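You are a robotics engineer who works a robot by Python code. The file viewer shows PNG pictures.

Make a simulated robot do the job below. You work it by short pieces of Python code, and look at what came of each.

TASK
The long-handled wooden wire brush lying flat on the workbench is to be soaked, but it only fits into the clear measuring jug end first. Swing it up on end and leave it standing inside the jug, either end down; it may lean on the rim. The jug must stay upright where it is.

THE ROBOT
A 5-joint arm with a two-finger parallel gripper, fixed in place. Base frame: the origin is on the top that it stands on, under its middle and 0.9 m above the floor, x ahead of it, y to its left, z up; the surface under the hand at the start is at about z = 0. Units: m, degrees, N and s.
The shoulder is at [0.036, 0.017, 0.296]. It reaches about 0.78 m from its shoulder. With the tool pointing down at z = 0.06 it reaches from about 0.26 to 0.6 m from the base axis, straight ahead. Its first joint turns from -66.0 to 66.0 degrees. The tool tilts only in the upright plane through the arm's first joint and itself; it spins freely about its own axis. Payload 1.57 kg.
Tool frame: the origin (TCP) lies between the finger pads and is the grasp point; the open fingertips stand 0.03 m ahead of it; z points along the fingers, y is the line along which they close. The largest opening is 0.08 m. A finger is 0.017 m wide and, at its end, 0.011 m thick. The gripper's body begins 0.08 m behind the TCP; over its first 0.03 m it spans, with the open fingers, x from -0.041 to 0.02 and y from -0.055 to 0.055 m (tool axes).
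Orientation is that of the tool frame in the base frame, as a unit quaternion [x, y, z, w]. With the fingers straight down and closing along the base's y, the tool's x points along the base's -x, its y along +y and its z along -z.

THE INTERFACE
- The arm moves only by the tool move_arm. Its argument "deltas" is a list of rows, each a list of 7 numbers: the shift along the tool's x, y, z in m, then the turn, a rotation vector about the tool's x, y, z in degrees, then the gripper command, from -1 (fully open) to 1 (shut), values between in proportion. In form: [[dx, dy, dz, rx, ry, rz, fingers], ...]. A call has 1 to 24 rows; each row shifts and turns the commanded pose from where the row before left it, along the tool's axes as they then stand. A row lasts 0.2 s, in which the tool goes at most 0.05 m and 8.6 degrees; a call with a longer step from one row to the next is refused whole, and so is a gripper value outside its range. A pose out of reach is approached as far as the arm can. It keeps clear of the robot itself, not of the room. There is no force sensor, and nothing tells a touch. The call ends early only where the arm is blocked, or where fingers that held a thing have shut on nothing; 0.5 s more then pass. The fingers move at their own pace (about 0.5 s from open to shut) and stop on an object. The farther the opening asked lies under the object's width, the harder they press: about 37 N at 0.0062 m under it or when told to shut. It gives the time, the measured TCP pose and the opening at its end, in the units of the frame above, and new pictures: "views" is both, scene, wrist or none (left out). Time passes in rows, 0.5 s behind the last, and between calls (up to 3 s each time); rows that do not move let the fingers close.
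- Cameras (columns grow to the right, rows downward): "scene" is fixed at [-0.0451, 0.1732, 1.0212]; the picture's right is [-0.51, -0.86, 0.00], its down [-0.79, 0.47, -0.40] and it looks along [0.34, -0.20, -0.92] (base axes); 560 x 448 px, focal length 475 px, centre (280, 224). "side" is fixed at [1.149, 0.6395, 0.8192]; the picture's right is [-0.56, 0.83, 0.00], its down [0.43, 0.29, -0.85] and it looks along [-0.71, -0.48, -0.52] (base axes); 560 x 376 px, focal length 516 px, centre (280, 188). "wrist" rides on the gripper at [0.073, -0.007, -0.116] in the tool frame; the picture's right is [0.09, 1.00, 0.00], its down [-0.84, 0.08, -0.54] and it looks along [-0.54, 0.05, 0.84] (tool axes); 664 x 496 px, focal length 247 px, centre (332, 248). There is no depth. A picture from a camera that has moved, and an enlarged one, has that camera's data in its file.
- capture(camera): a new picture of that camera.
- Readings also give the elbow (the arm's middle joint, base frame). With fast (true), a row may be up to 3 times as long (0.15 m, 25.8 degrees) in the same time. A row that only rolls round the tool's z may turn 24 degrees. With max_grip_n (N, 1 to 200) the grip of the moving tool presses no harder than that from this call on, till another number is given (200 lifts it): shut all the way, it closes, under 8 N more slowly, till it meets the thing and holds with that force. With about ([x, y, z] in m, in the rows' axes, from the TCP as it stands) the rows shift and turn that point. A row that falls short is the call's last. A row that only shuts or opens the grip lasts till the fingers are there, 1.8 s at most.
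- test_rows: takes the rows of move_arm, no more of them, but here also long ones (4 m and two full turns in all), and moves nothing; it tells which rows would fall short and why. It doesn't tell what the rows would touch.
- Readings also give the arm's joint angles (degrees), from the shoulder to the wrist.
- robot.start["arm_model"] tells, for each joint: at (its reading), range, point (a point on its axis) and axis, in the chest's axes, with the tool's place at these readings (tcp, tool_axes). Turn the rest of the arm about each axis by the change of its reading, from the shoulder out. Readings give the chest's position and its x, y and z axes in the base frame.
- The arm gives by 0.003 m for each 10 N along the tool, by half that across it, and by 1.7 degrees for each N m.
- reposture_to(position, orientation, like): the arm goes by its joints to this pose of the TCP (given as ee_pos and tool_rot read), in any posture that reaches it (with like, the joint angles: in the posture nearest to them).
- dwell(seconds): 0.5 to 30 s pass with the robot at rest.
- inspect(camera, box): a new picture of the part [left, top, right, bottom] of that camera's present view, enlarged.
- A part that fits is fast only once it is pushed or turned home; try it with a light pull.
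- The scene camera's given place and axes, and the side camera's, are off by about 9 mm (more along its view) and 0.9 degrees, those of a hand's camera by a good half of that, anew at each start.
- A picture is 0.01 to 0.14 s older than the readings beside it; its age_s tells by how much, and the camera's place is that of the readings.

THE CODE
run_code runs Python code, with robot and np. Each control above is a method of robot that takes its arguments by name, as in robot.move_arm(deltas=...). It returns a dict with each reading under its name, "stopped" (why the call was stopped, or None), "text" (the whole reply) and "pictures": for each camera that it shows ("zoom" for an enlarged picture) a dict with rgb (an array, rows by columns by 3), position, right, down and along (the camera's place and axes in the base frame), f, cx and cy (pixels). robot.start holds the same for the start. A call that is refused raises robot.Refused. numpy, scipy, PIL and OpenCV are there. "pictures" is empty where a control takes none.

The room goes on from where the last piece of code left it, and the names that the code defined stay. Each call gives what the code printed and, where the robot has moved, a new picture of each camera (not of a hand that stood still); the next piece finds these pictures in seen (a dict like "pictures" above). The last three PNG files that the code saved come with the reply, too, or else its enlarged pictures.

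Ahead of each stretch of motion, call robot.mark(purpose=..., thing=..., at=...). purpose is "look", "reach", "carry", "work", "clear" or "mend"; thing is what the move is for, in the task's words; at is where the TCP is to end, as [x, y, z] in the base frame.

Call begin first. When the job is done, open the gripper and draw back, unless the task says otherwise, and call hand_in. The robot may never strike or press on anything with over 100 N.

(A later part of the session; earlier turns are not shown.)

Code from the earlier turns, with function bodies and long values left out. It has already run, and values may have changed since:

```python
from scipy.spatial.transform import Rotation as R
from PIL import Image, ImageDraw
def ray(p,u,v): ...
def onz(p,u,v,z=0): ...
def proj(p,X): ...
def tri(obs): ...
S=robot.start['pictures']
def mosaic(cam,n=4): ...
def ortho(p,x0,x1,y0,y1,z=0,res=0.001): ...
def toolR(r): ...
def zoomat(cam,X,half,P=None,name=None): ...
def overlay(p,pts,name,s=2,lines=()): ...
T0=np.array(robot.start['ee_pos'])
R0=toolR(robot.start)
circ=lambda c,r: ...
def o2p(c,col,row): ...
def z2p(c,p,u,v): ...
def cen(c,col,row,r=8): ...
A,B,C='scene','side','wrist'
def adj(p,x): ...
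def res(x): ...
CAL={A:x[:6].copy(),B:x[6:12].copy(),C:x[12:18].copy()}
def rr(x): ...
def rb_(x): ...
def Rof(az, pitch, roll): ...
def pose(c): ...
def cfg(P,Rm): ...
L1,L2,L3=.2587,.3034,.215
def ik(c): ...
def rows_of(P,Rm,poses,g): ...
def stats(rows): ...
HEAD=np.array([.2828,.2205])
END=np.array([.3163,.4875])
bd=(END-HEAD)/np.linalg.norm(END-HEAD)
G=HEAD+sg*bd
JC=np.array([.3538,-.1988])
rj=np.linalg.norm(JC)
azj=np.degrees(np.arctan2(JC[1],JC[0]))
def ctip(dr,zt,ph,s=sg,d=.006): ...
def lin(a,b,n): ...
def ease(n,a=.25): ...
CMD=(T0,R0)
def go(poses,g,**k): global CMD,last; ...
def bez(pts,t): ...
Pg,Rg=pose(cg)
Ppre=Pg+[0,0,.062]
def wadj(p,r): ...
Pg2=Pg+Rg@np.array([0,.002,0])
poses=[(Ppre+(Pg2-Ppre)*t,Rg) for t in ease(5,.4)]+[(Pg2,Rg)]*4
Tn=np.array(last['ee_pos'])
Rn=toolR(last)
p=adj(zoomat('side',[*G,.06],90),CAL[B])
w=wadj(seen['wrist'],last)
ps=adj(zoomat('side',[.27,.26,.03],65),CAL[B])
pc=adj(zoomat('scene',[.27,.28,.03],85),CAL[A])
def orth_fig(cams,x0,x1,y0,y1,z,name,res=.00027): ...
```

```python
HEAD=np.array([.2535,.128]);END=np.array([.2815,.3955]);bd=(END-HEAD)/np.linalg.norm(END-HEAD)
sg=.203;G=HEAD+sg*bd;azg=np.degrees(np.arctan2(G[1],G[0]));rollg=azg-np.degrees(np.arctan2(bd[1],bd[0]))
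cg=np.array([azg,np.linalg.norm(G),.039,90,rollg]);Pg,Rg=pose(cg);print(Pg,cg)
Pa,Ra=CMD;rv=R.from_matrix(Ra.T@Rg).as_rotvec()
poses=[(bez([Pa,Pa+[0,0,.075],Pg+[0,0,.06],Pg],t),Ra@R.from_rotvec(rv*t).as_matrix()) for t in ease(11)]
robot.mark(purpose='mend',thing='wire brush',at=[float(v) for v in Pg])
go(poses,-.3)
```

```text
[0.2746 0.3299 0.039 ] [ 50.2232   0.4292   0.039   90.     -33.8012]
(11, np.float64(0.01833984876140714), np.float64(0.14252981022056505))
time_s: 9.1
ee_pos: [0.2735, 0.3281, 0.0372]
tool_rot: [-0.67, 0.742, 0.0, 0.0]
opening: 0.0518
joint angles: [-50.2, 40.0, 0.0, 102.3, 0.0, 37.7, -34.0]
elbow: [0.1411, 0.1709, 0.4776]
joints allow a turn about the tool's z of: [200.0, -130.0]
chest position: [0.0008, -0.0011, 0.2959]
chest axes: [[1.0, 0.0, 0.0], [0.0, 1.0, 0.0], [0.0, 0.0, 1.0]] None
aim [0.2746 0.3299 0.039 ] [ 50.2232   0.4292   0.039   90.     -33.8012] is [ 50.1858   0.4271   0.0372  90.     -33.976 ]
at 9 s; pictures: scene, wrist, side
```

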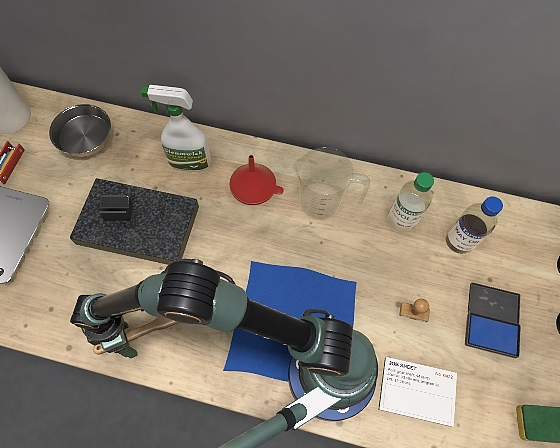

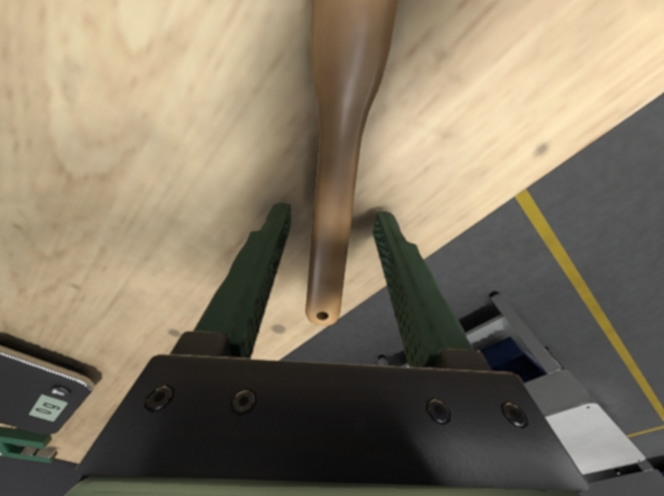

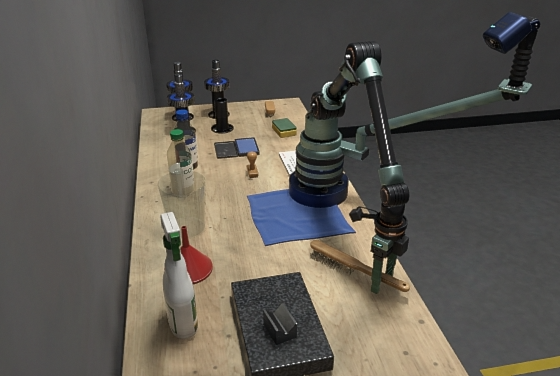

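```python
robot.mark(purpose='mend',thing='wire brush',at=[float(v) for v in Pg])
go([CMD],1,max_grip_n=35)
Tn=np.array(last['ee_pos']);Rn=toolR(last)
p=adj(zoomat('side',[*(G-.06*bd),.05],75),CAL[B]);overlay(p,[Tn],'b.png')
```

```text
(1, np.float64(0.0), np.float64(0.0))
time_s: 10.1
ee_pos: [0.274, 0.3283, 0.041]
tool_rot: [-0.67, 0.742, 0.0, 0.0]
opening: 0.02
joint angles: [-50.2, 39.9, 0.0, 102.3, 0.0, 37.8, -34.0]
elbow: [0.1411, 0.1709, 0.4776]
joints allow a turn about the tool's z of: [200.0, -130.0]
chest position: [0.0008, -0.0011, 0.2959]
chest axes: [[1.0, 0.0, 0.0], [0.0, 1.0, 0.0], [0.0, 0.0, 1.0]] None
aim [0.2746 0.3299 0.039 ] [ 50.2232   0.4292   0.039   90.     -33.8012] is [ 50.1515   0.4276   0.041   90.     -34.0103]
at 10 s; pictures: scene, wrist, side, b.png
```

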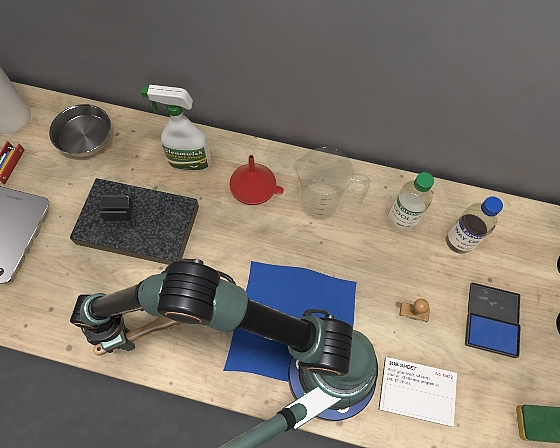

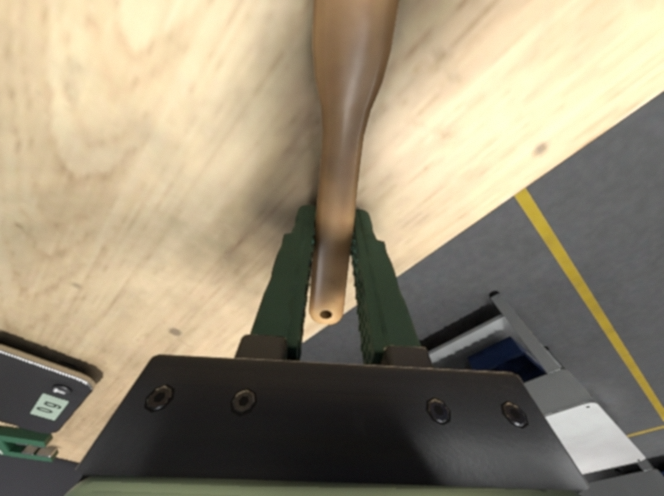

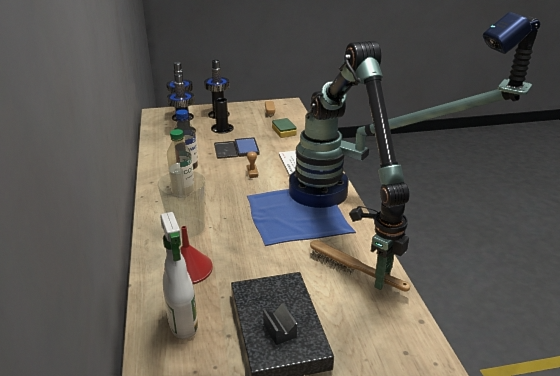

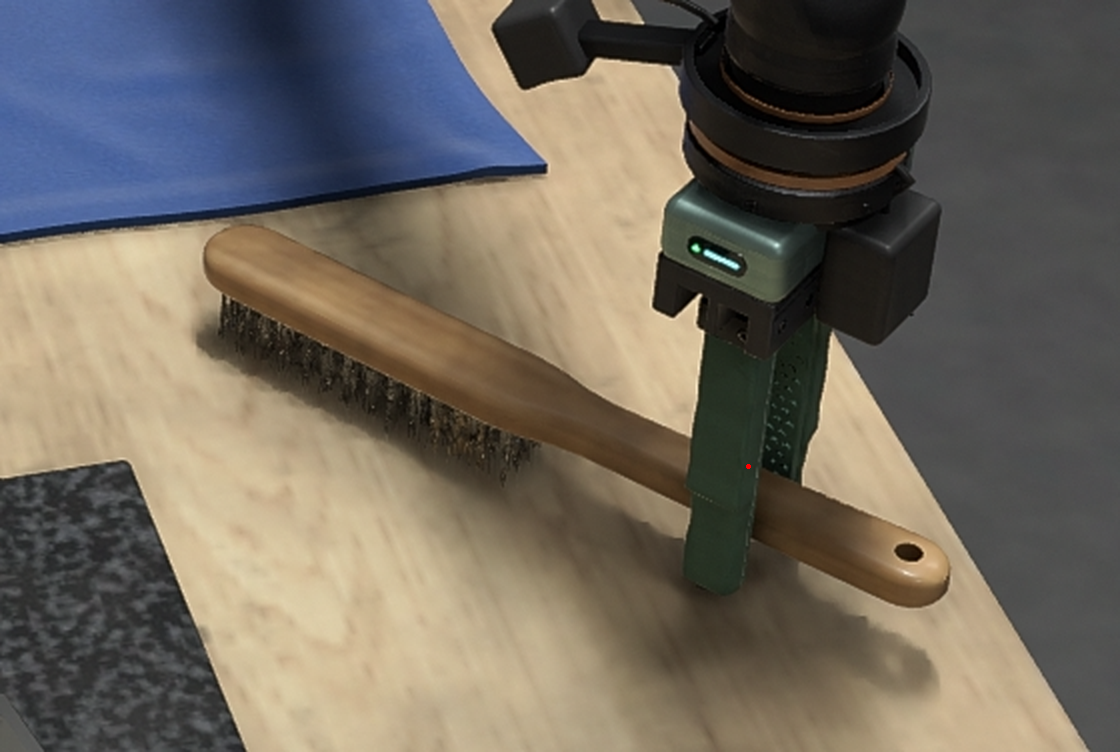

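```python
wg=seen['wrist']['rgb'].copy()
cl=cg+[-2,0,.12,-4,4]
poses=[pose(bez([cg,cg+[0,0,.07,0,0],cl],t)) for t in ease(7,.35)]
robot.mark(purpose='carry',thing='wire brush',at=[float(v) for v in poses[-1][0]])
go(poses,1)
def brush_lines(P,Rm,s=.202,d=.0075):
    e=s-.269
    L=[[(s,0,d),(e,0,d)],[(s-.015,-.012,d+.031),(s-.125,-.012,d+.031)],[(s-.014,-.014,d),(s-.125,-.014,d)]]
    return [[P+Rm@np.array(q) for q in l] for l in L]
p=adj(zoomat('side',CMD[0]+CMD[1][:,0]*.06,80),CAL[B]);overlay(p,[CMD[0]],'b.png',lines=brush_lines(*CMD))
```

```text
(7, np.float64(0.027163587104585187), np.float64(2.173510495733517))
time_s: 12.0
ee_pos: [0.2852, 0.3205, 0.1586]
tool_rot: [-0.63, 0.776, 0.005, 0.035]
opening: 0.02
joint angles: [-48.2, 20.6, 0.0, 104.7, 0.0, 50.7, -29.8]
elbow: [0.0998, 0.1158, 0.5296]
joints allow a turn about the tool's z of: [200.0, -140.0]
chest position: [0.0008, -0.0011, 0.2959]
chest axes: [[1.0, 0.0, 0.0], [0.0, 1.0, 0.0], [0.0, 0.0, 1.0]] None
aim [0.286  0.3201 0.159 ] [ 48.2232   0.4292   0.159   86.     -29.8012] is [ 48.3354   0.429    0.1586  85.9492 -29.8106]
at 12 s; pictures: scene, wrist, side, b.png
```

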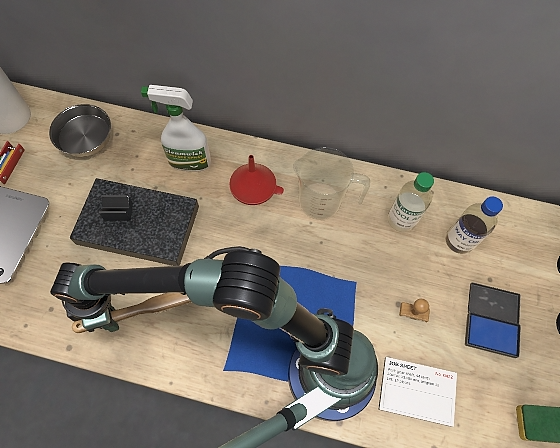

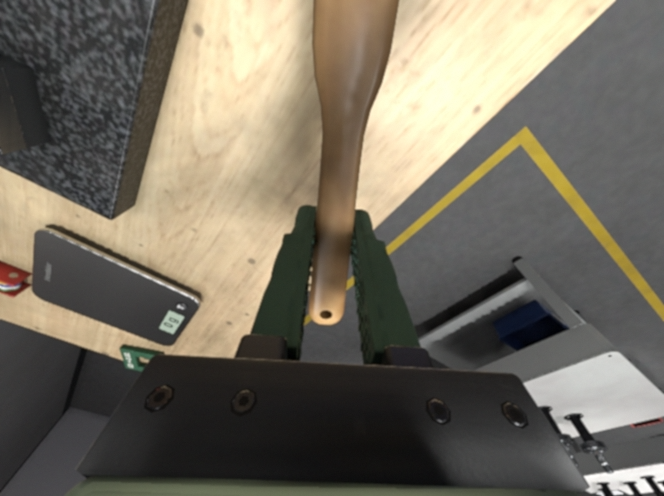

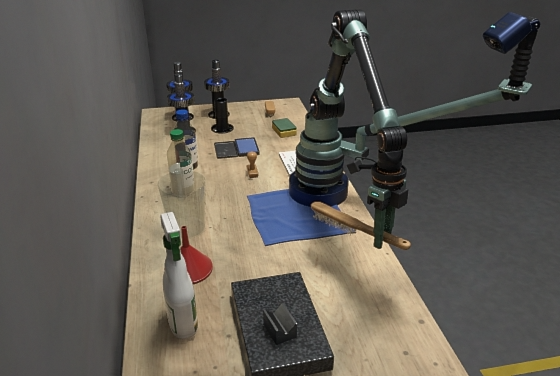

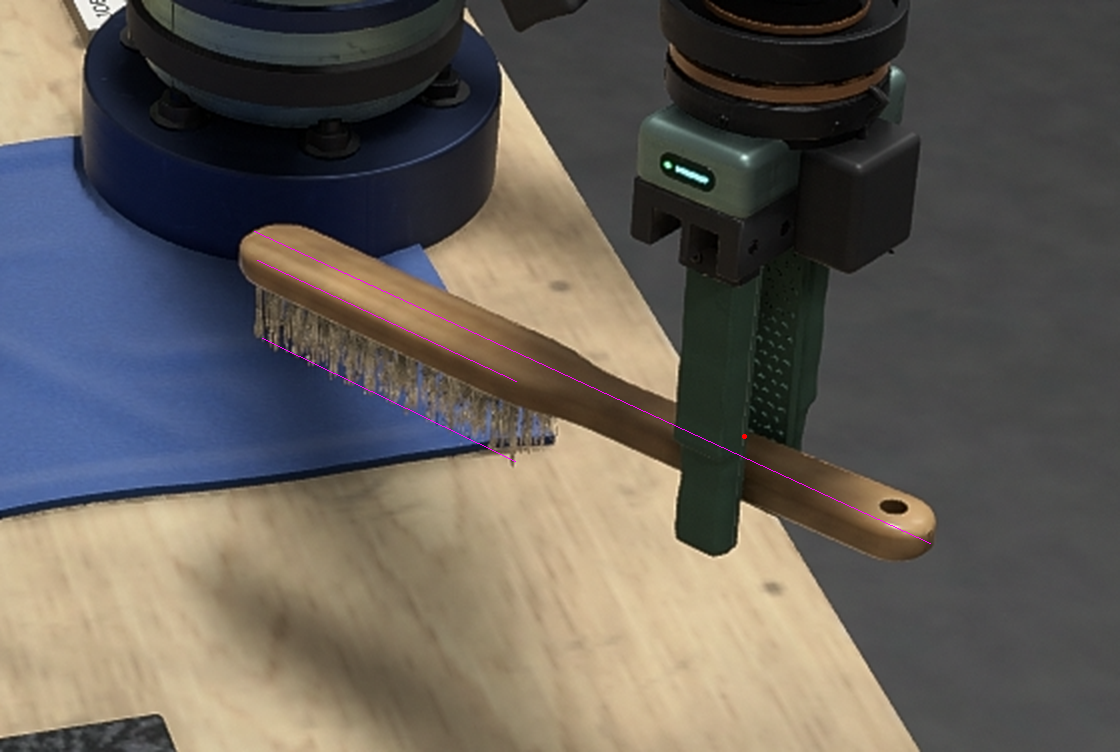

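```python
SG,DG=.202,.0075
ce=ctip(-.012,.166,19,SG,DG)
cs=[bez([cl,cl+[-12,0,.16,-20,14],ce+[2,0,.055,4,0],ce],t) for t in ease(24,.22)]
ok=True
for c in cs:
    P,Rm=pose(c);tip=P+Rm@np.array([SG,0,DG]);br=P+Rm@np.array([SG-.015,0,DG+.032])
    wall=max((P+Rm@np.array(q))[:2]@np.array([.705,-.709]) for q in [(0,.02,.03),(0,-.02,.03),(-.067,0,.015)])
    dj=np.linalg.norm(tip[:2]-JC);low=min(tip[2],br[2])
    print(np.round(ik(c)),tip,round(low,3),round(dj,3),round(wall,3))
    if (dj<.2 and low<.16) or wall>.5: ok=False
poses=[pose(c) for c in cs];st=stats(rows_of(*CMD,poses,1));print(st,ok)
if ok and st[1]<.05 and st[2]<8.6:
    robot.mark(purpose='carry',thing='wire brush',at=[float(v) for v in poses[-1][0]])
    go(poses,1)
```

```text
[-48.  20. 105.  51. -30.] [0.2444 0.1227 0.1408] 0.11 0.34 -0.007
[-47.  19. 105.  51. -29.] [0.2438 0.1209 0.145 ] 0.114 0.338 -0.002
[-46.  16. 106.  51. -28.] [0.2431 0.1175 0.1517] 0.122 0.335 0.007
[-44.  13. 107.  50. -26.] [0.2431 0.1122 0.16  ] 0.131 0.33 0.022
[-41.   9. 109.  50. -24.] [0.2446 0.1043 0.1692] 0.141 0.322 0.045
[-37.   5. 110.  48. -22.] [0.2482 0.0938 0.1777] 0.151 0.311 0.076
[-33.   1. 112.  47. -20.] [0.2539 0.082  0.1844] 0.16 0.298 0.112
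[-28.  -3. 113.  44. -18.] [0.2615 0.0687 0.1893] 0.167 0.283 0.15
[-23.  -7. 115.  42. -16.] [0.2708 0.0536 0.1928] 0.172 0.266 0.19
[-17. -10. 117.  39. -14.] [0.2812 0.0366 0.1952] 0.177 0.246 0.231
[-11. -13. 118.  35. -12.] [0.2923 0.0175 0.1966] 0.181 0.225 0.271
[ -6. -15. 120.  32. -10.] [ 0.3035 -0.0039  0.1973] 0.184 0.201 0.308
[ -0. -18. 122.  27.  -8.] [ 0.3141 -0.0273  0.1974] 0.187 0.176 0.344
[  5. -19. 124.  23.  -6.] [ 0.3233 -0.0523  0.197 ] 0.189 0.15 0.377
[ 10. -21. 126.  19.  -5.] [ 0.3309 -0.0781  0.196 ] 0.19 0.123 0.405
[ 15. -22. 128.  14.  -3.] [ 0.3364 -0.1038  0.1943] 0.191 0.097 0.426
[ 19. -23. 130.  10.  -2.] [ 0.34   -0.1283  0.1917] 0.19 0.072 0.443
[ 23. -23. 132.   5.  -1.] [ 0.3419 -0.1504  0.1882] 0.188 0.05 0.455
[ 26. -23. 134.   1.  -1.] [ 0.3426 -0.1689  0.1835] 0.183 0.032 0.463
[ 28. -22. 136.  -3.  -0.] [ 0.3428 -0.1812  0.1782] 0.178 0.021 0.467
[ 29. -22. 137.  -5.  -0.] [ 0.3429 -0.188   0.1734] 0.173 0.015 0.469
[ 29. -22. 138.  -7.  -0.] [ 0.3431 -0.1913  0.1694] 0.169 0.013 0.47
[ 29. -21. 138.  -8.  -0.] [ 0.3433 -0.1926  0.1669] 0.167 0.012 0.47
[ 29. -21. 138.  -8.   0.] [ 0.3433 -0.1929  0.166 ] 0.166 0.012 0.47
(24, np.float64(0.045679309429108805), np.float64(8.679352574460408)) True
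at 12 s; pictures: none, as the robot has not moved
```

```python
cs=[bez([cl,cl+[-12,0,.16,-20,14],ce+[2,0,.055,4,0],ce],t) for t in ease(24,.18)]
poses=[pose(c) for c in cs]
robot.mark(purpose='carry',thing='wire brush',at=[float(v) for v in poses[-1][0]])
go(poses,1)
def check(zc=.2):
    global qa,qb
    L=brush_lines(*CMD)+[circ([*JC,.144],.059),circ([*JC,0],.05)]
    qa=adj(zoomat('scene',[JC[0]+.02,JC[1]-.01,zc],85),CAL[A]);qb=adj(zoomat('side',[*JC,zc],130),CAL[B])
    overlay(qa,[CMD[0]],'a.png',lines=L);overlay(qb,[CMD[0]],'b.png',lines=L)
check(.22)
```

```text
(24, np.float64(0.04346224091187123), np.float64(8.258921189564779))
time_s: 17.0
ee_pos: [0.3957, -0.2212, 0.361]
tool_rot: [0.203, 0.788, -0.148, 0.562]
opening: 0.02
joint angles: [29.3, -21.4, 0.0, 137.9, 0.0, -7.6, -0.4]
elbow: [-0.0278, 0.0147, 0.5438]
joints allow a turn about the tool's z of: [170.0, -170.0]
chest position: [0.0008, -0.0011, 0.2959]
chest axes: [[1.0, 0.0, 0.0], [0.0, 1.0, 0.0], [0.0, 0.0, 1.0]] None
aim [ 0.3945 -0.2217  0.3594] [-29.3316   0.4525   0.3594  19.      -0.    ] is [-29.2056   0.4533   0.361   18.9315  -0.3094]
at 17 s; pictures: scene, wrist, side, a.png, b.png
```

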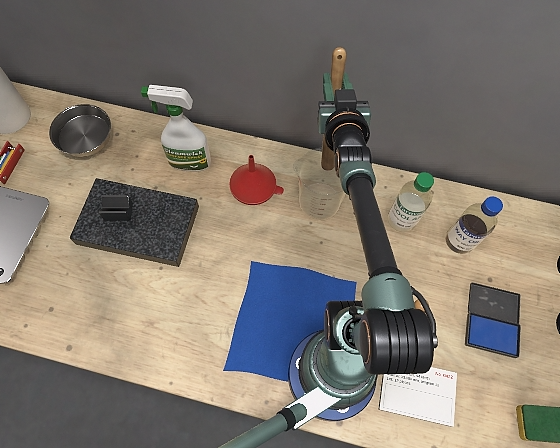

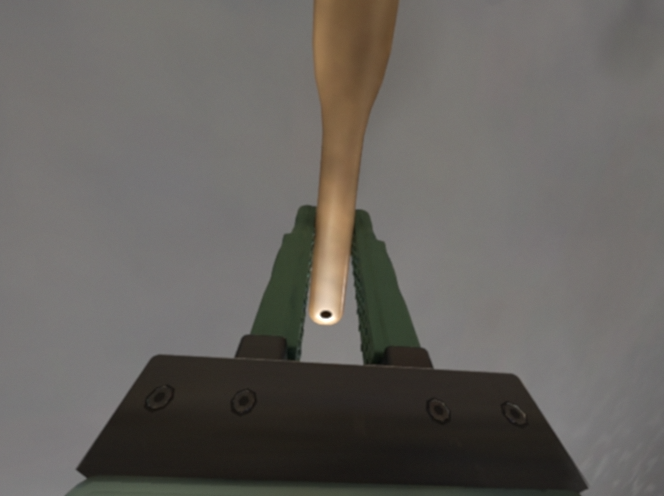

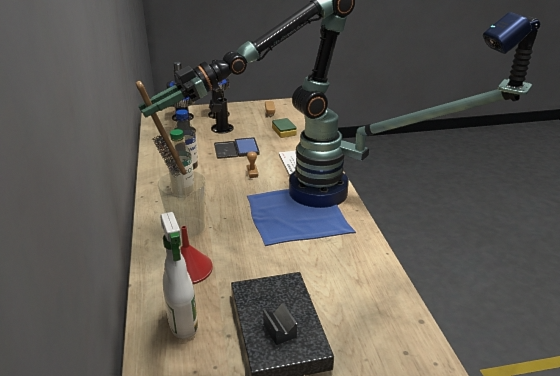

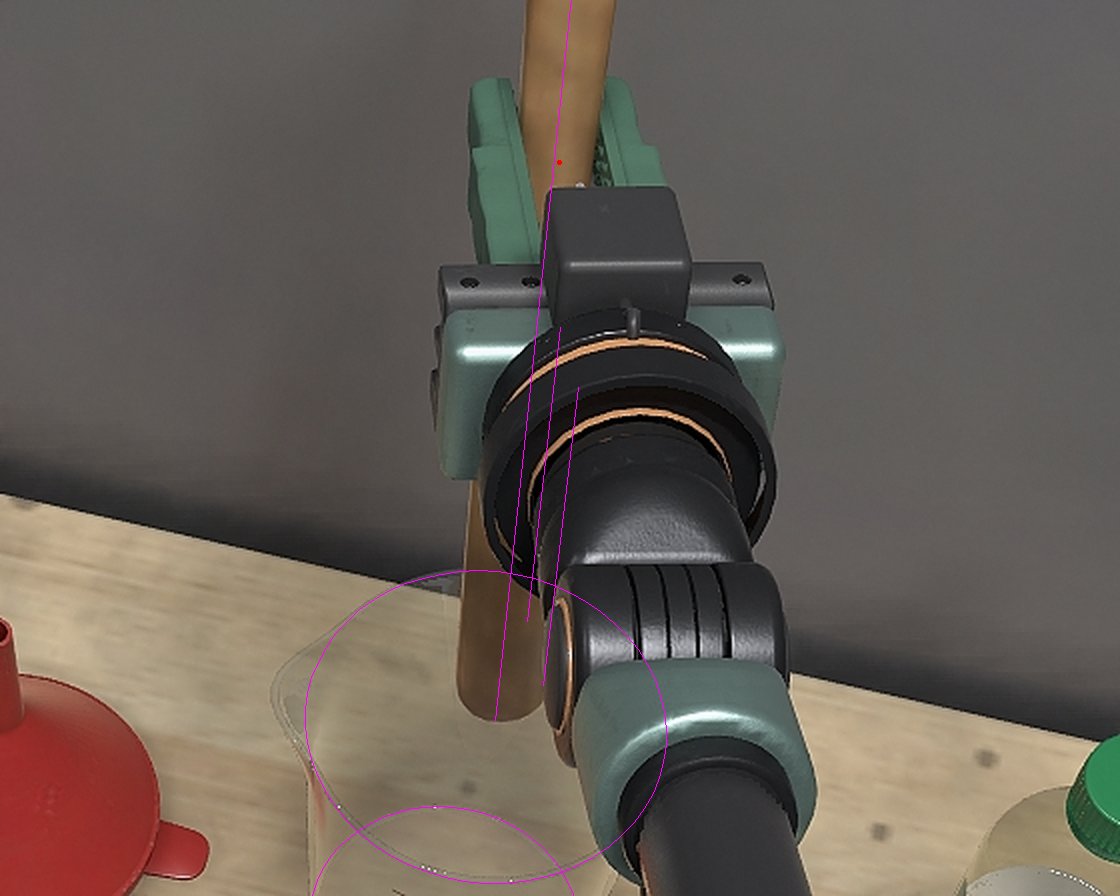

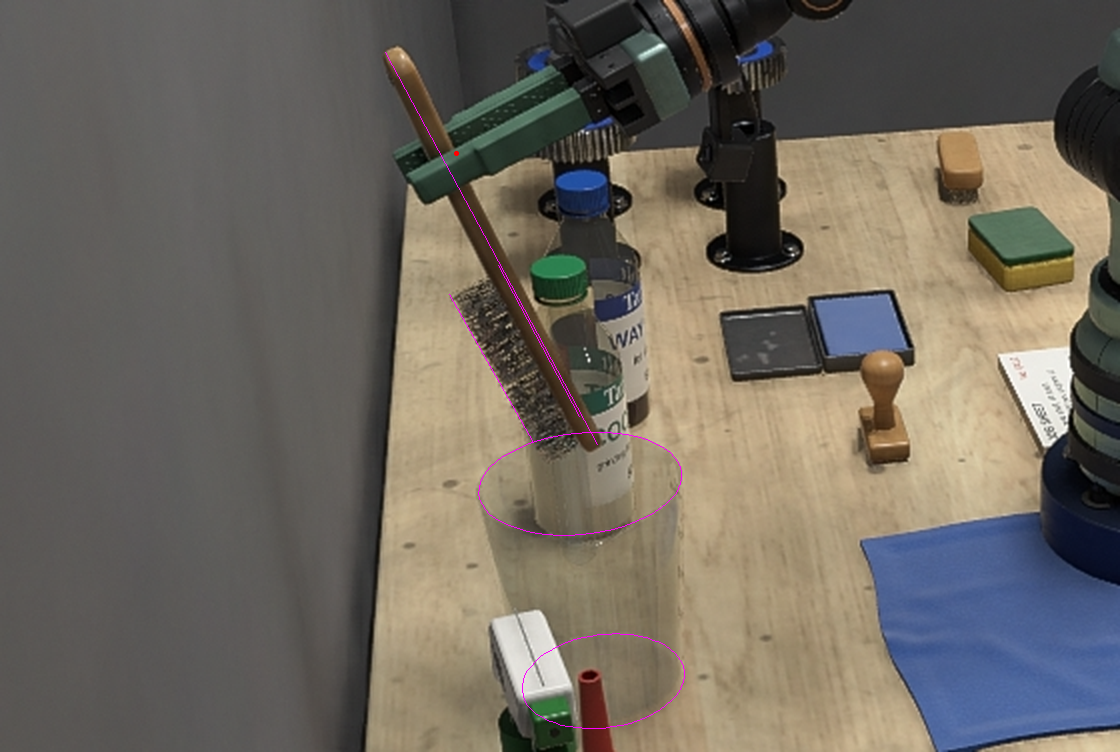

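```python
ks=[bez([(-.012,.166,19),(-.029,.09,22),(-.0345,.009,25)],t) for t in ease(13,.35)]
cs=[ctip(*k,SG,DG) for k in ks]
for k,c in zip(ks,cs):
    a=np.radians(k[2]);print(k,round(ik(c)[2],1),round(k[0]+.125*np.sin(a)+.033*np.cos(a),4),round(k[1]+.125*np.cos(a)-.033*np.sin(a),3))
poses=[pose(c) for c in cs]
robot.mark(purpose='carry',thing='wire brush',at=[float(v) for v in poses[-1][0]])
go(poses,1)
check(.13)
qc=adj(zoomat('side',[*JC,.075],65),CAL[B]);overlay(qc,[],'c.png',lines=[circ([*JC,.144],.059),circ([*JC,0],.05)])
```

```text
[-0.0124  0.164  19.0785] 138.4 0.0596 0.271
[-0.0137  0.1581 19.3131] 139.1 0.0587 0.265
[-0.0158  0.1481 19.7038] 140.2 0.0574 0.255
[-0.0186  0.1341 20.2505] 141.6 0.0556 0.24
[-0.0218  0.1164 20.9372] 143.1 0.0537 0.221
[-0.0248  0.098  21.6473] 144.4 0.052 0.202
[-0.0274  0.0794 22.3573] 145.4 0.0506 0.182
[-0.0298  0.0607 23.0674] 146.0 0.0496 0.163
[-0.0317  0.0424 23.7536] 146.2 0.0488 0.144
[-0.0331  0.0279 24.2993] 146.1 0.0485 0.128
[-0.0339  0.0174 24.6889] 145.9 0.0483 0.117
[-0.0344  0.0111 24.9225] 145.7 0.0482 0.111
[-0.0345  0.009  25.    ] 145.7 0.0482 0.108
(13, np.float64(0.019601204259352793), np.float64(0.710059171597638))
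time_s: 20.1
ee_pos: [0.3943, -0.2217, 0.2022]
tool_rot: [0.212, 0.813, -0.137, 0.525]
opening: 0.02
joint angles: [29.4, 7.4, 0.0, 145.2, 0.0, -38.3, 0.0]
elbow: [0.0846, -0.0475, 0.5482]
joints allow a turn about the tool's z of: [170.0, -170.0]
chest position: [0.0008, -0.0011, 0.2959]
chest axes: [[1.0, 0.0, 0.0001], [0.0, 1.0, -0.0001], [-0.0001, 0.0001, 1.0]] None
aim [ 0.3922 -0.2204  0.1952] [-29.3316   0.4499   0.1952  25.       0.    ] is [-29.3474   0.4524   0.2022  24.2924  -0.0542]
at 20 s; pictures: scene, wrist, side, a.png, b.png, c.png
```

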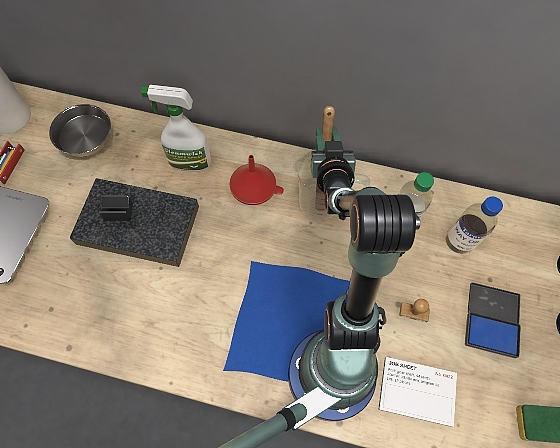

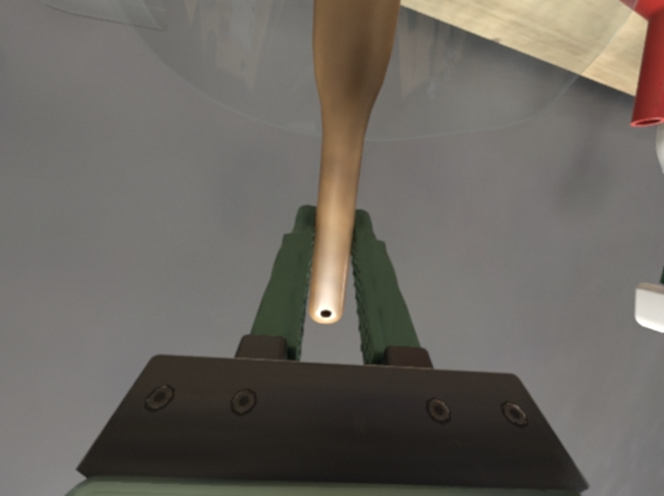

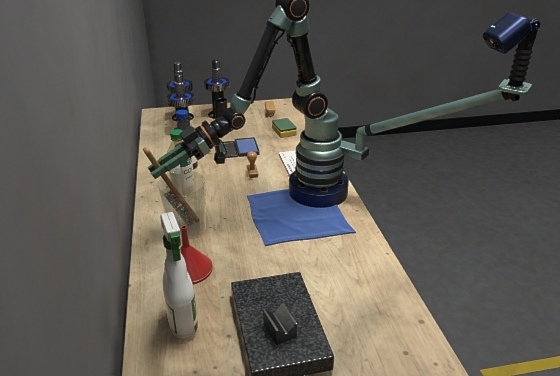

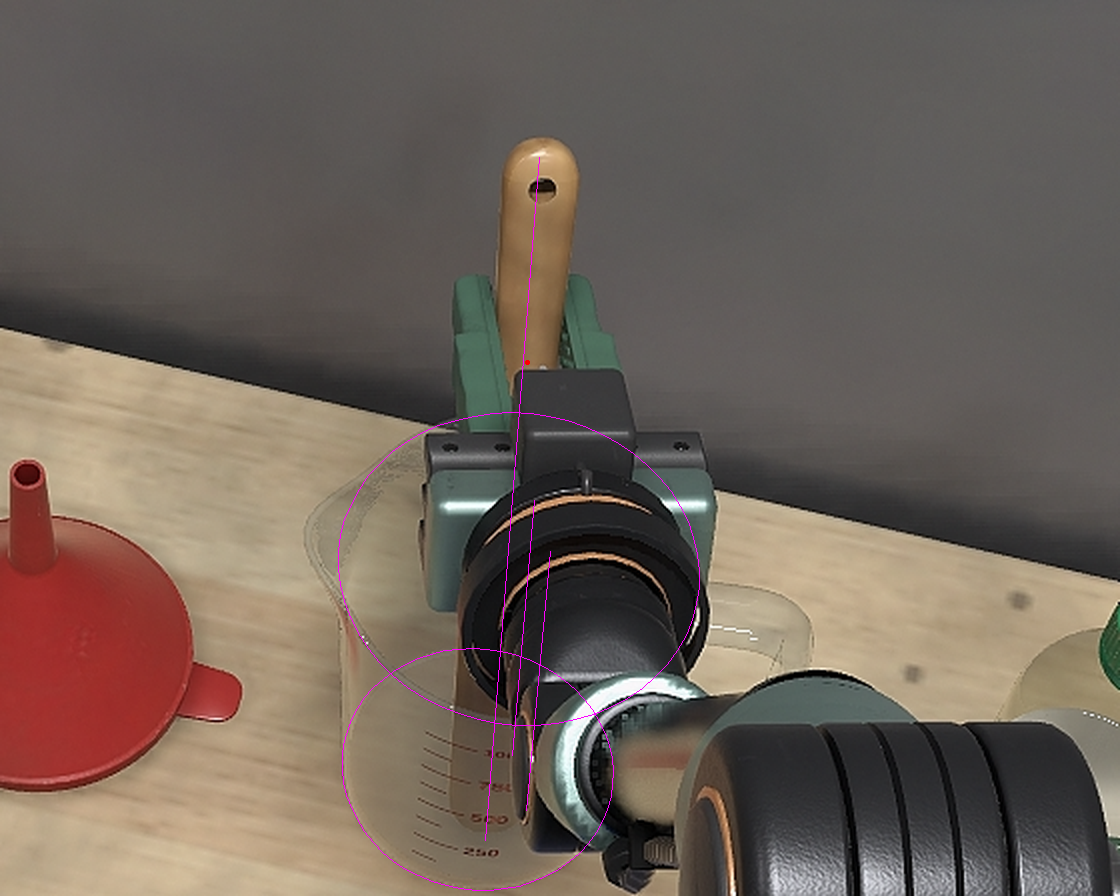

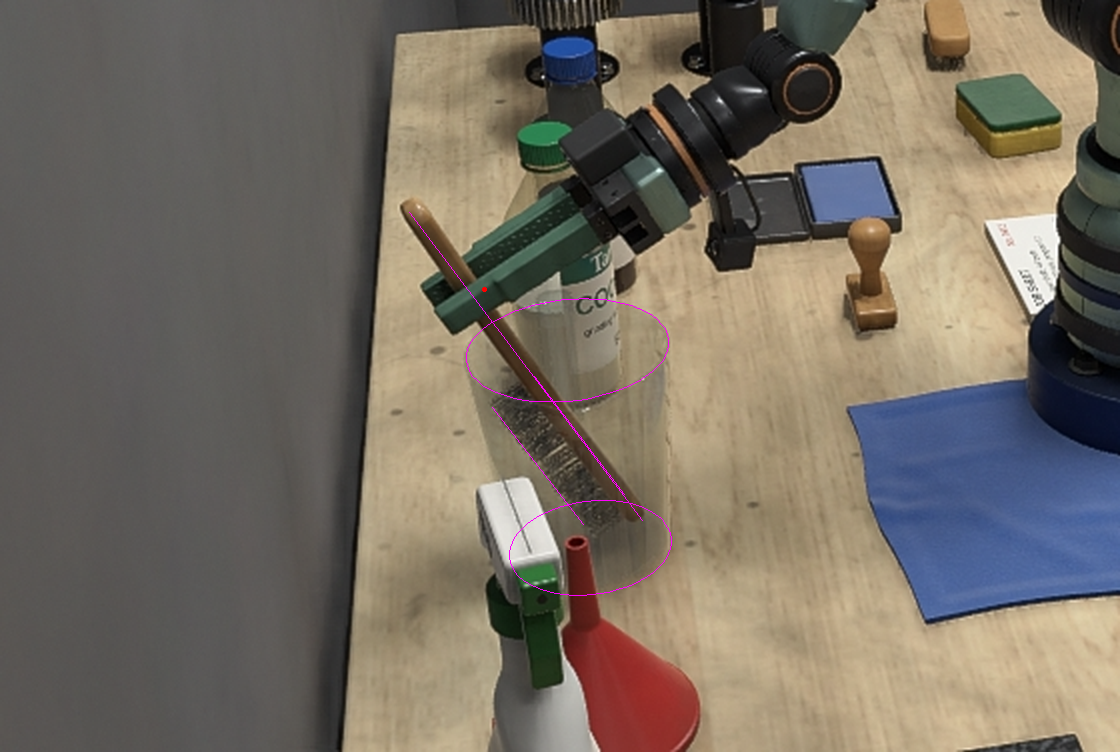

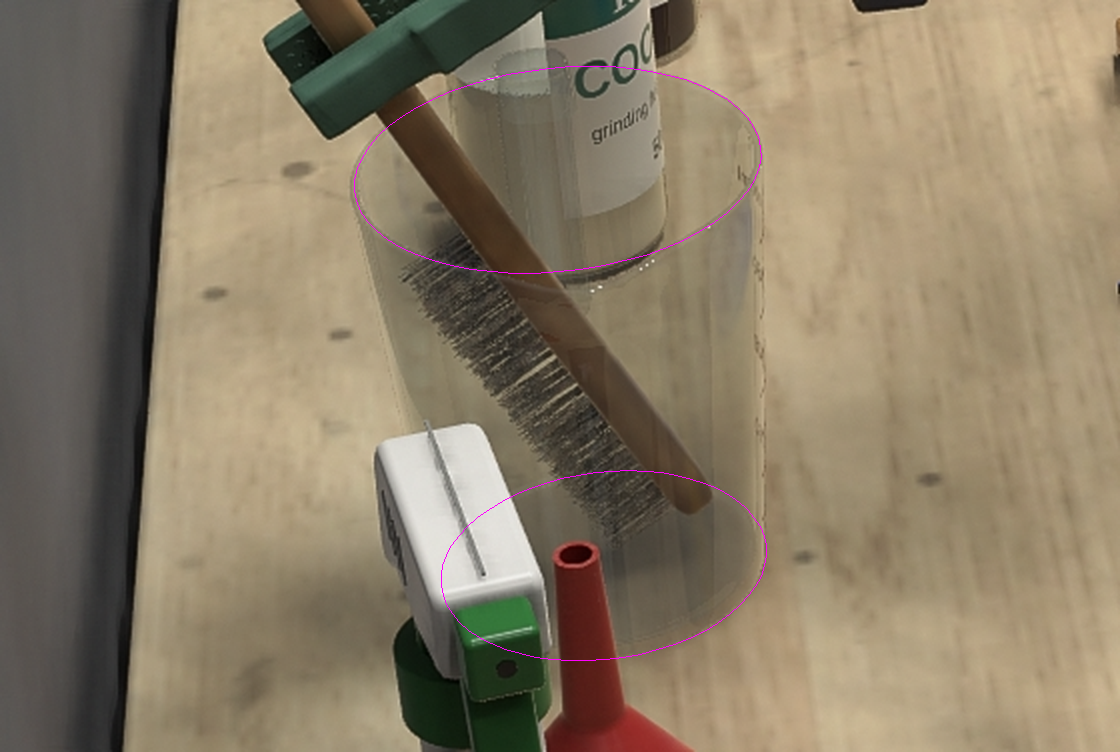

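```python
def fk(q):
    el=np.radians(8.18+76.53-q[1]);e2=el-np.radians(q[3]-71.31+61.51);p=q[1]+q[3]+q[5]-90;a=np.radians(p)
    return np.array([-q[0],.04+L1*np.cos(el)+L2*np.cos(e2)+L3*np.cos(a),.296+L1*np.sin(el)+L2*np.sin(e2)-L3*np.sin(a),p,q[6]])
print('prev',fk([29.3,-21.4,0,137.9,0,-7.6,-.4]),ce)
print('now',fk(last['joint angles']),cs[-1],ik(cs[-1]))
wp=robot.capture(camera='wrist')['pictures']['wrist']
Ct=R0.T@np.stack([S[C][k] for k in('right','down','along')],1);ct=R0.T@(S[C]['position']-T0)
Rn=np.stack([wp[k] for k in('right','down','along')],1)@Ct.T;Tn=wp['position']-Rn@ct;print('by cam',cfg(Tn,Rn))
tip,e=tri([(qa,489/2,830/2),(qc,698/2,503/2)]);print(tip,e,np.linalg.norm(tip[:2])-rj)
top,e=tri([(qa,541/2,140/2),(qb,411/2,201/2)]);print(top,e,np.linalg.norm(top-tip))
def holec(im):
    g=im[305:322,317:335].astype(float).mean(2);w_=np.clip((np.median(g)+g.min())/2-g,0,None);yy,xx=np.mgrid[305:322,317:335];return (w_*xx).sum()/w_.sum(),(w_*yy).sum()/w_.sum()
print(holec(wg),holec(wp['rgb']))
```

```text
prev [-29.3      0.453    0.3613  18.9     -0.4   ] [-29.3316   0.4525   0.3594  19.       0.    ]
now [-29.4      0.4532   0.2024  24.3      0.    ] [-29.3316   0.4499   0.1952  25.       0.    ] [ 29.3316   8.3247 145.6503 -38.9749   0.    ]
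by cam [-29.1484   0.4541   0.203   24.285    0.1196]
[ 0.3255 -0.1841  0.0121] [0.0002, 0.0002] -0.03182727881045666
[ 0.4227 -0.2364  0.2606] [0.0009, 0.0009] 0.27192078239015355
(np.float64(326.2289873723156), np.float64(313.96621893348345)) (np.float64(325.4936422718282), np.float64(313.26674201751905))
at 20 s; pictures: none, as the robot has not moved
```

```python
robot.mark(purpose='clear',thing='wire brush',at=[float(v) for v in CMD[0]])
go([CMD],-1)
check(.13)
qc=adj(zoomat('side',[*JC,.075],65),CAL[B]);overlay(qc,[],'c.png',lines=[circ([*JC,.144],.059),circ([*JC,0],.05)])
```

```text
(1, np.float64(0.0), np.float64(0.0))
time_s: 21.0
ee_pos: [0.3925, -0.2213, 0.1965]
tool_rot: [0.214, 0.815, -0.137, 0.521]
opening: 0.08
joint angles: [29.4, 8.2, 0.0, 145.7, 0.0, -39.0, 0.0]
elbow: [0.0844, -0.0509, 0.5482]
joints allow a turn about the tool's z of: [170.0, -170.0]
chest position: [0.0008, -0.0011, 0.2959]
chest axes: [[1.0, 0.0, 0.0], [0.0, 1.0, 0.0], [0.0, 0.0, 1.0]] None
aim [ 0.3922 -0.2204  0.1952] [-29.3316   0.4499   0.1952  25.       0.    ] is [-29.4152   0.4506   0.1965  24.8165  -0.0078]
at 21 s; pictures: scene, wrist, side, a.png, b.png, c.png
```

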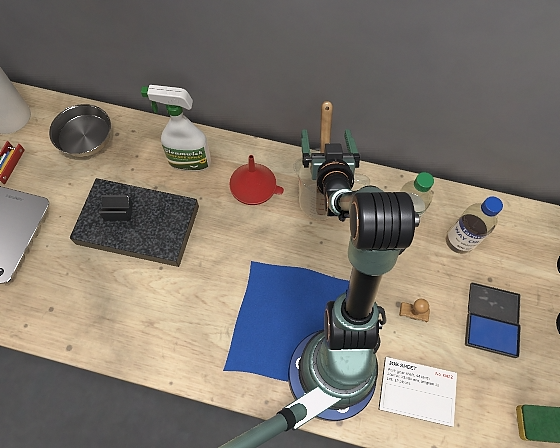

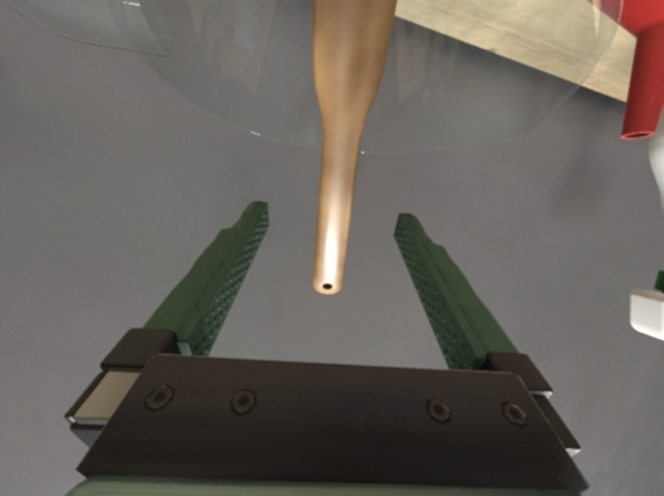

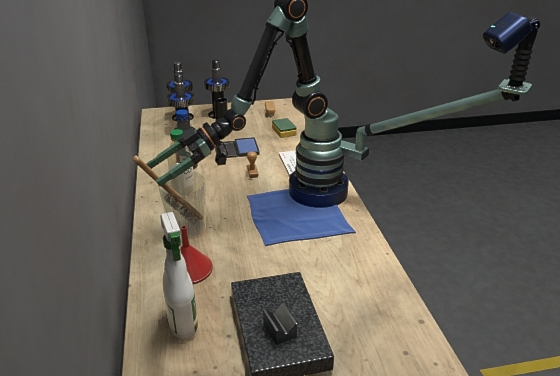

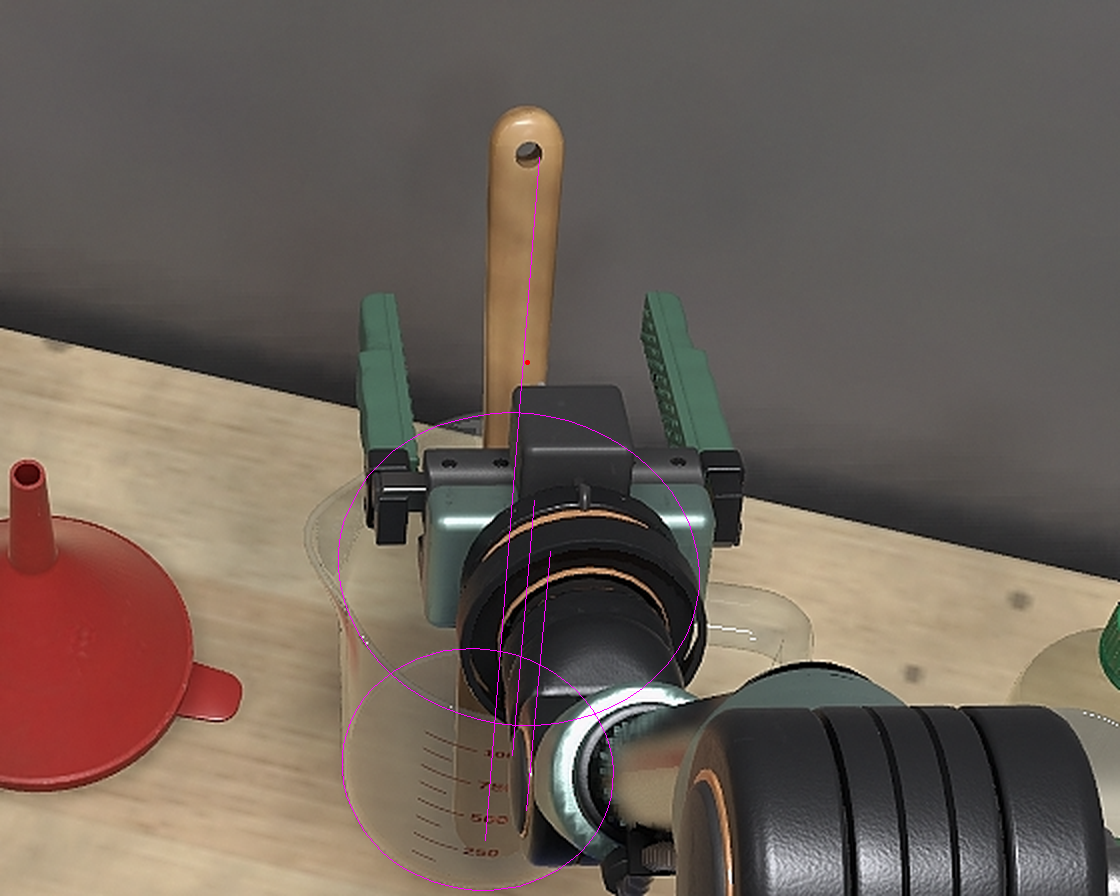

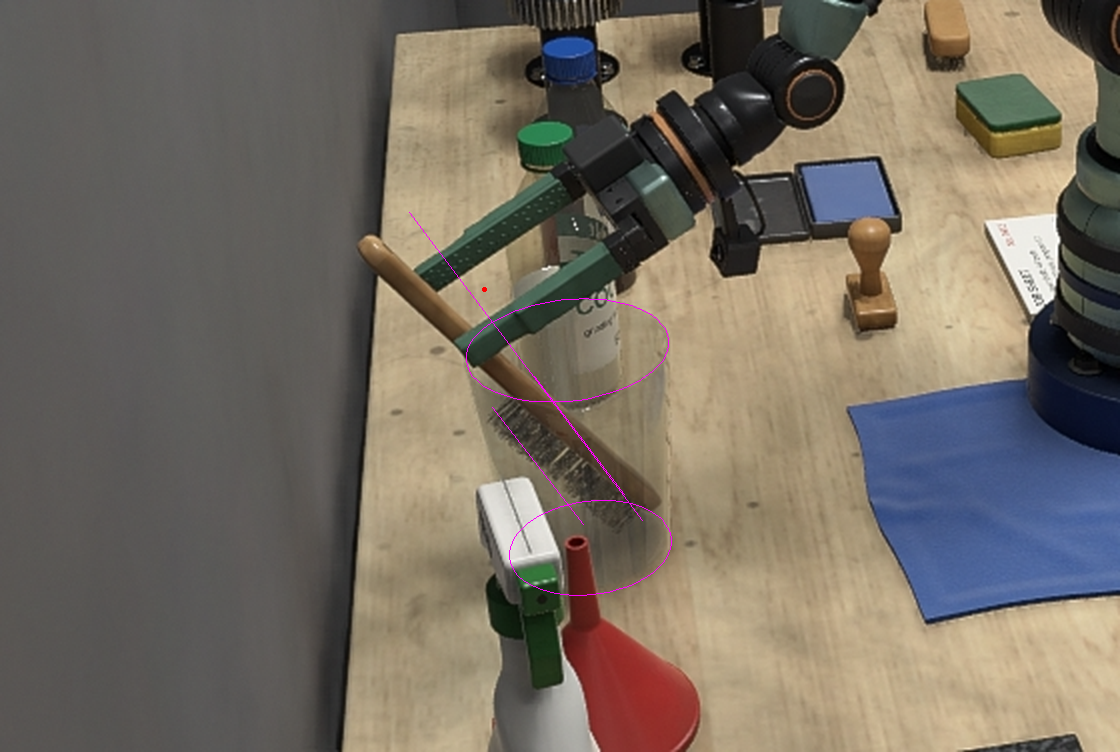

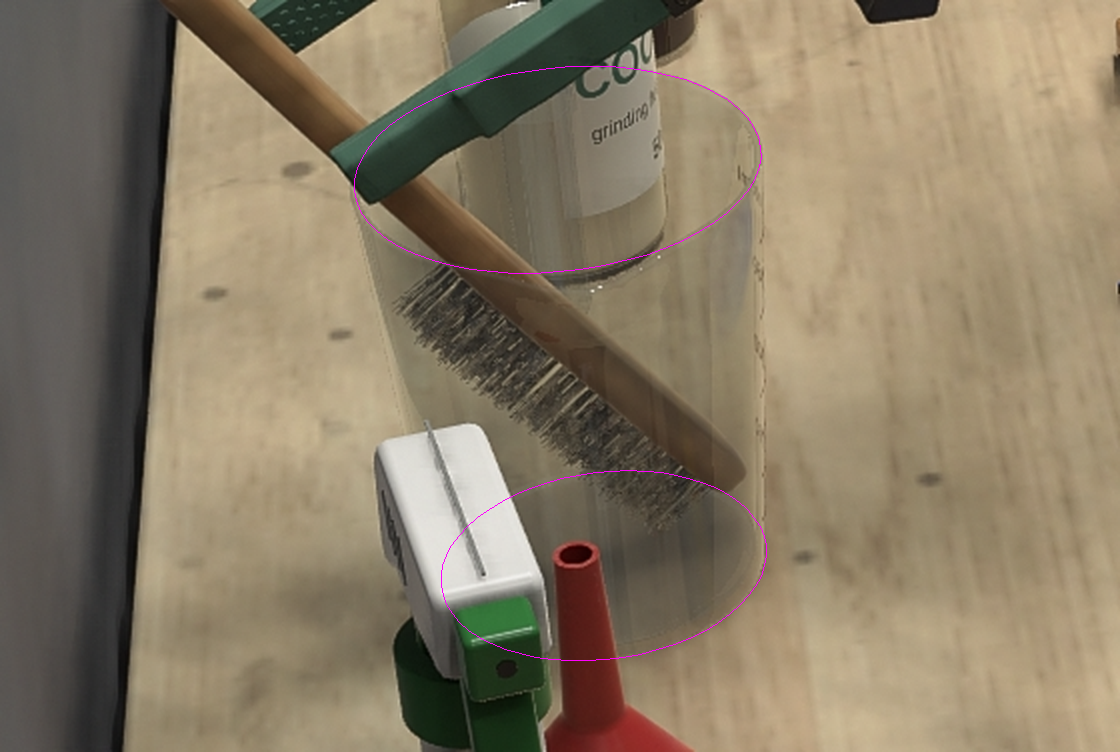

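```python
cn=cs[-1];cf=np.array([azj,.40,.36,42,0])
cr=[bez([cn,cn+[0,-.005,.08,6,0],cf],t) for t in ease(10,.35)]
print([round(ik(c)[2],1) for c in cr])
poses=[pose(c) for c in cr]
robot.mark(purpose='clear',thing='wire brush',at=[float(v) for v in poses[-1][0]])
go(poses,-1)
L=[circ([*JC,.144],.059),circ([*JC,0],.05)]
qa=adj(zoomat('scene',[JC[0]+.02,JC[1]-.01,.13],85),CAL[A]);qb=adj(zoomat('side',[*JC,.13],130),CAL[B])
overlay(qa,[],'a.png',lines=L);overlay(qb,[],'b.png',lines=L)
```

```text
[np.float64(145.6), np.float64(145.5), np.float64(145.0), np.float64(143.7), np.float64(141.5), np.float64(138.5), np.float64(134.7), np.float64(131.5), np.float64(129.4), np.float64(128.6)]
(10, np.float64(0.026881760845234533), np.float64(2.8597226633256545))
time_s: 23.5
ee_pos: [0.3503, -0.1963, 0.3615]
tool_rot: [0.231, 0.884, -0.103, 0.394]
opening: 0.08
joint angles: [29.3, -28.4, 0.0, 128.4, 0.0, 31.9, 0.0]
elbow: [-0.0531, 0.0296, 0.5332]
joints allow a turn about the tool's z of: [170.0, -170.0]
chest position: [0.0008, -0.0011, 0.2959]
chest axes: [[1.0, 0.0, 0.0], [0.0, 1.0, 0.0], [0.0, 0.0, 1.0]] None
aim [ 0.3487 -0.1959  0.36  ] [-29.3316   0.4      0.36    42.       0.    ] is [-29.2653   0.4016   0.3615  41.9537   0.0141]
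at 23 s; pictures: scene, wrist, side, a.png, b.png
```

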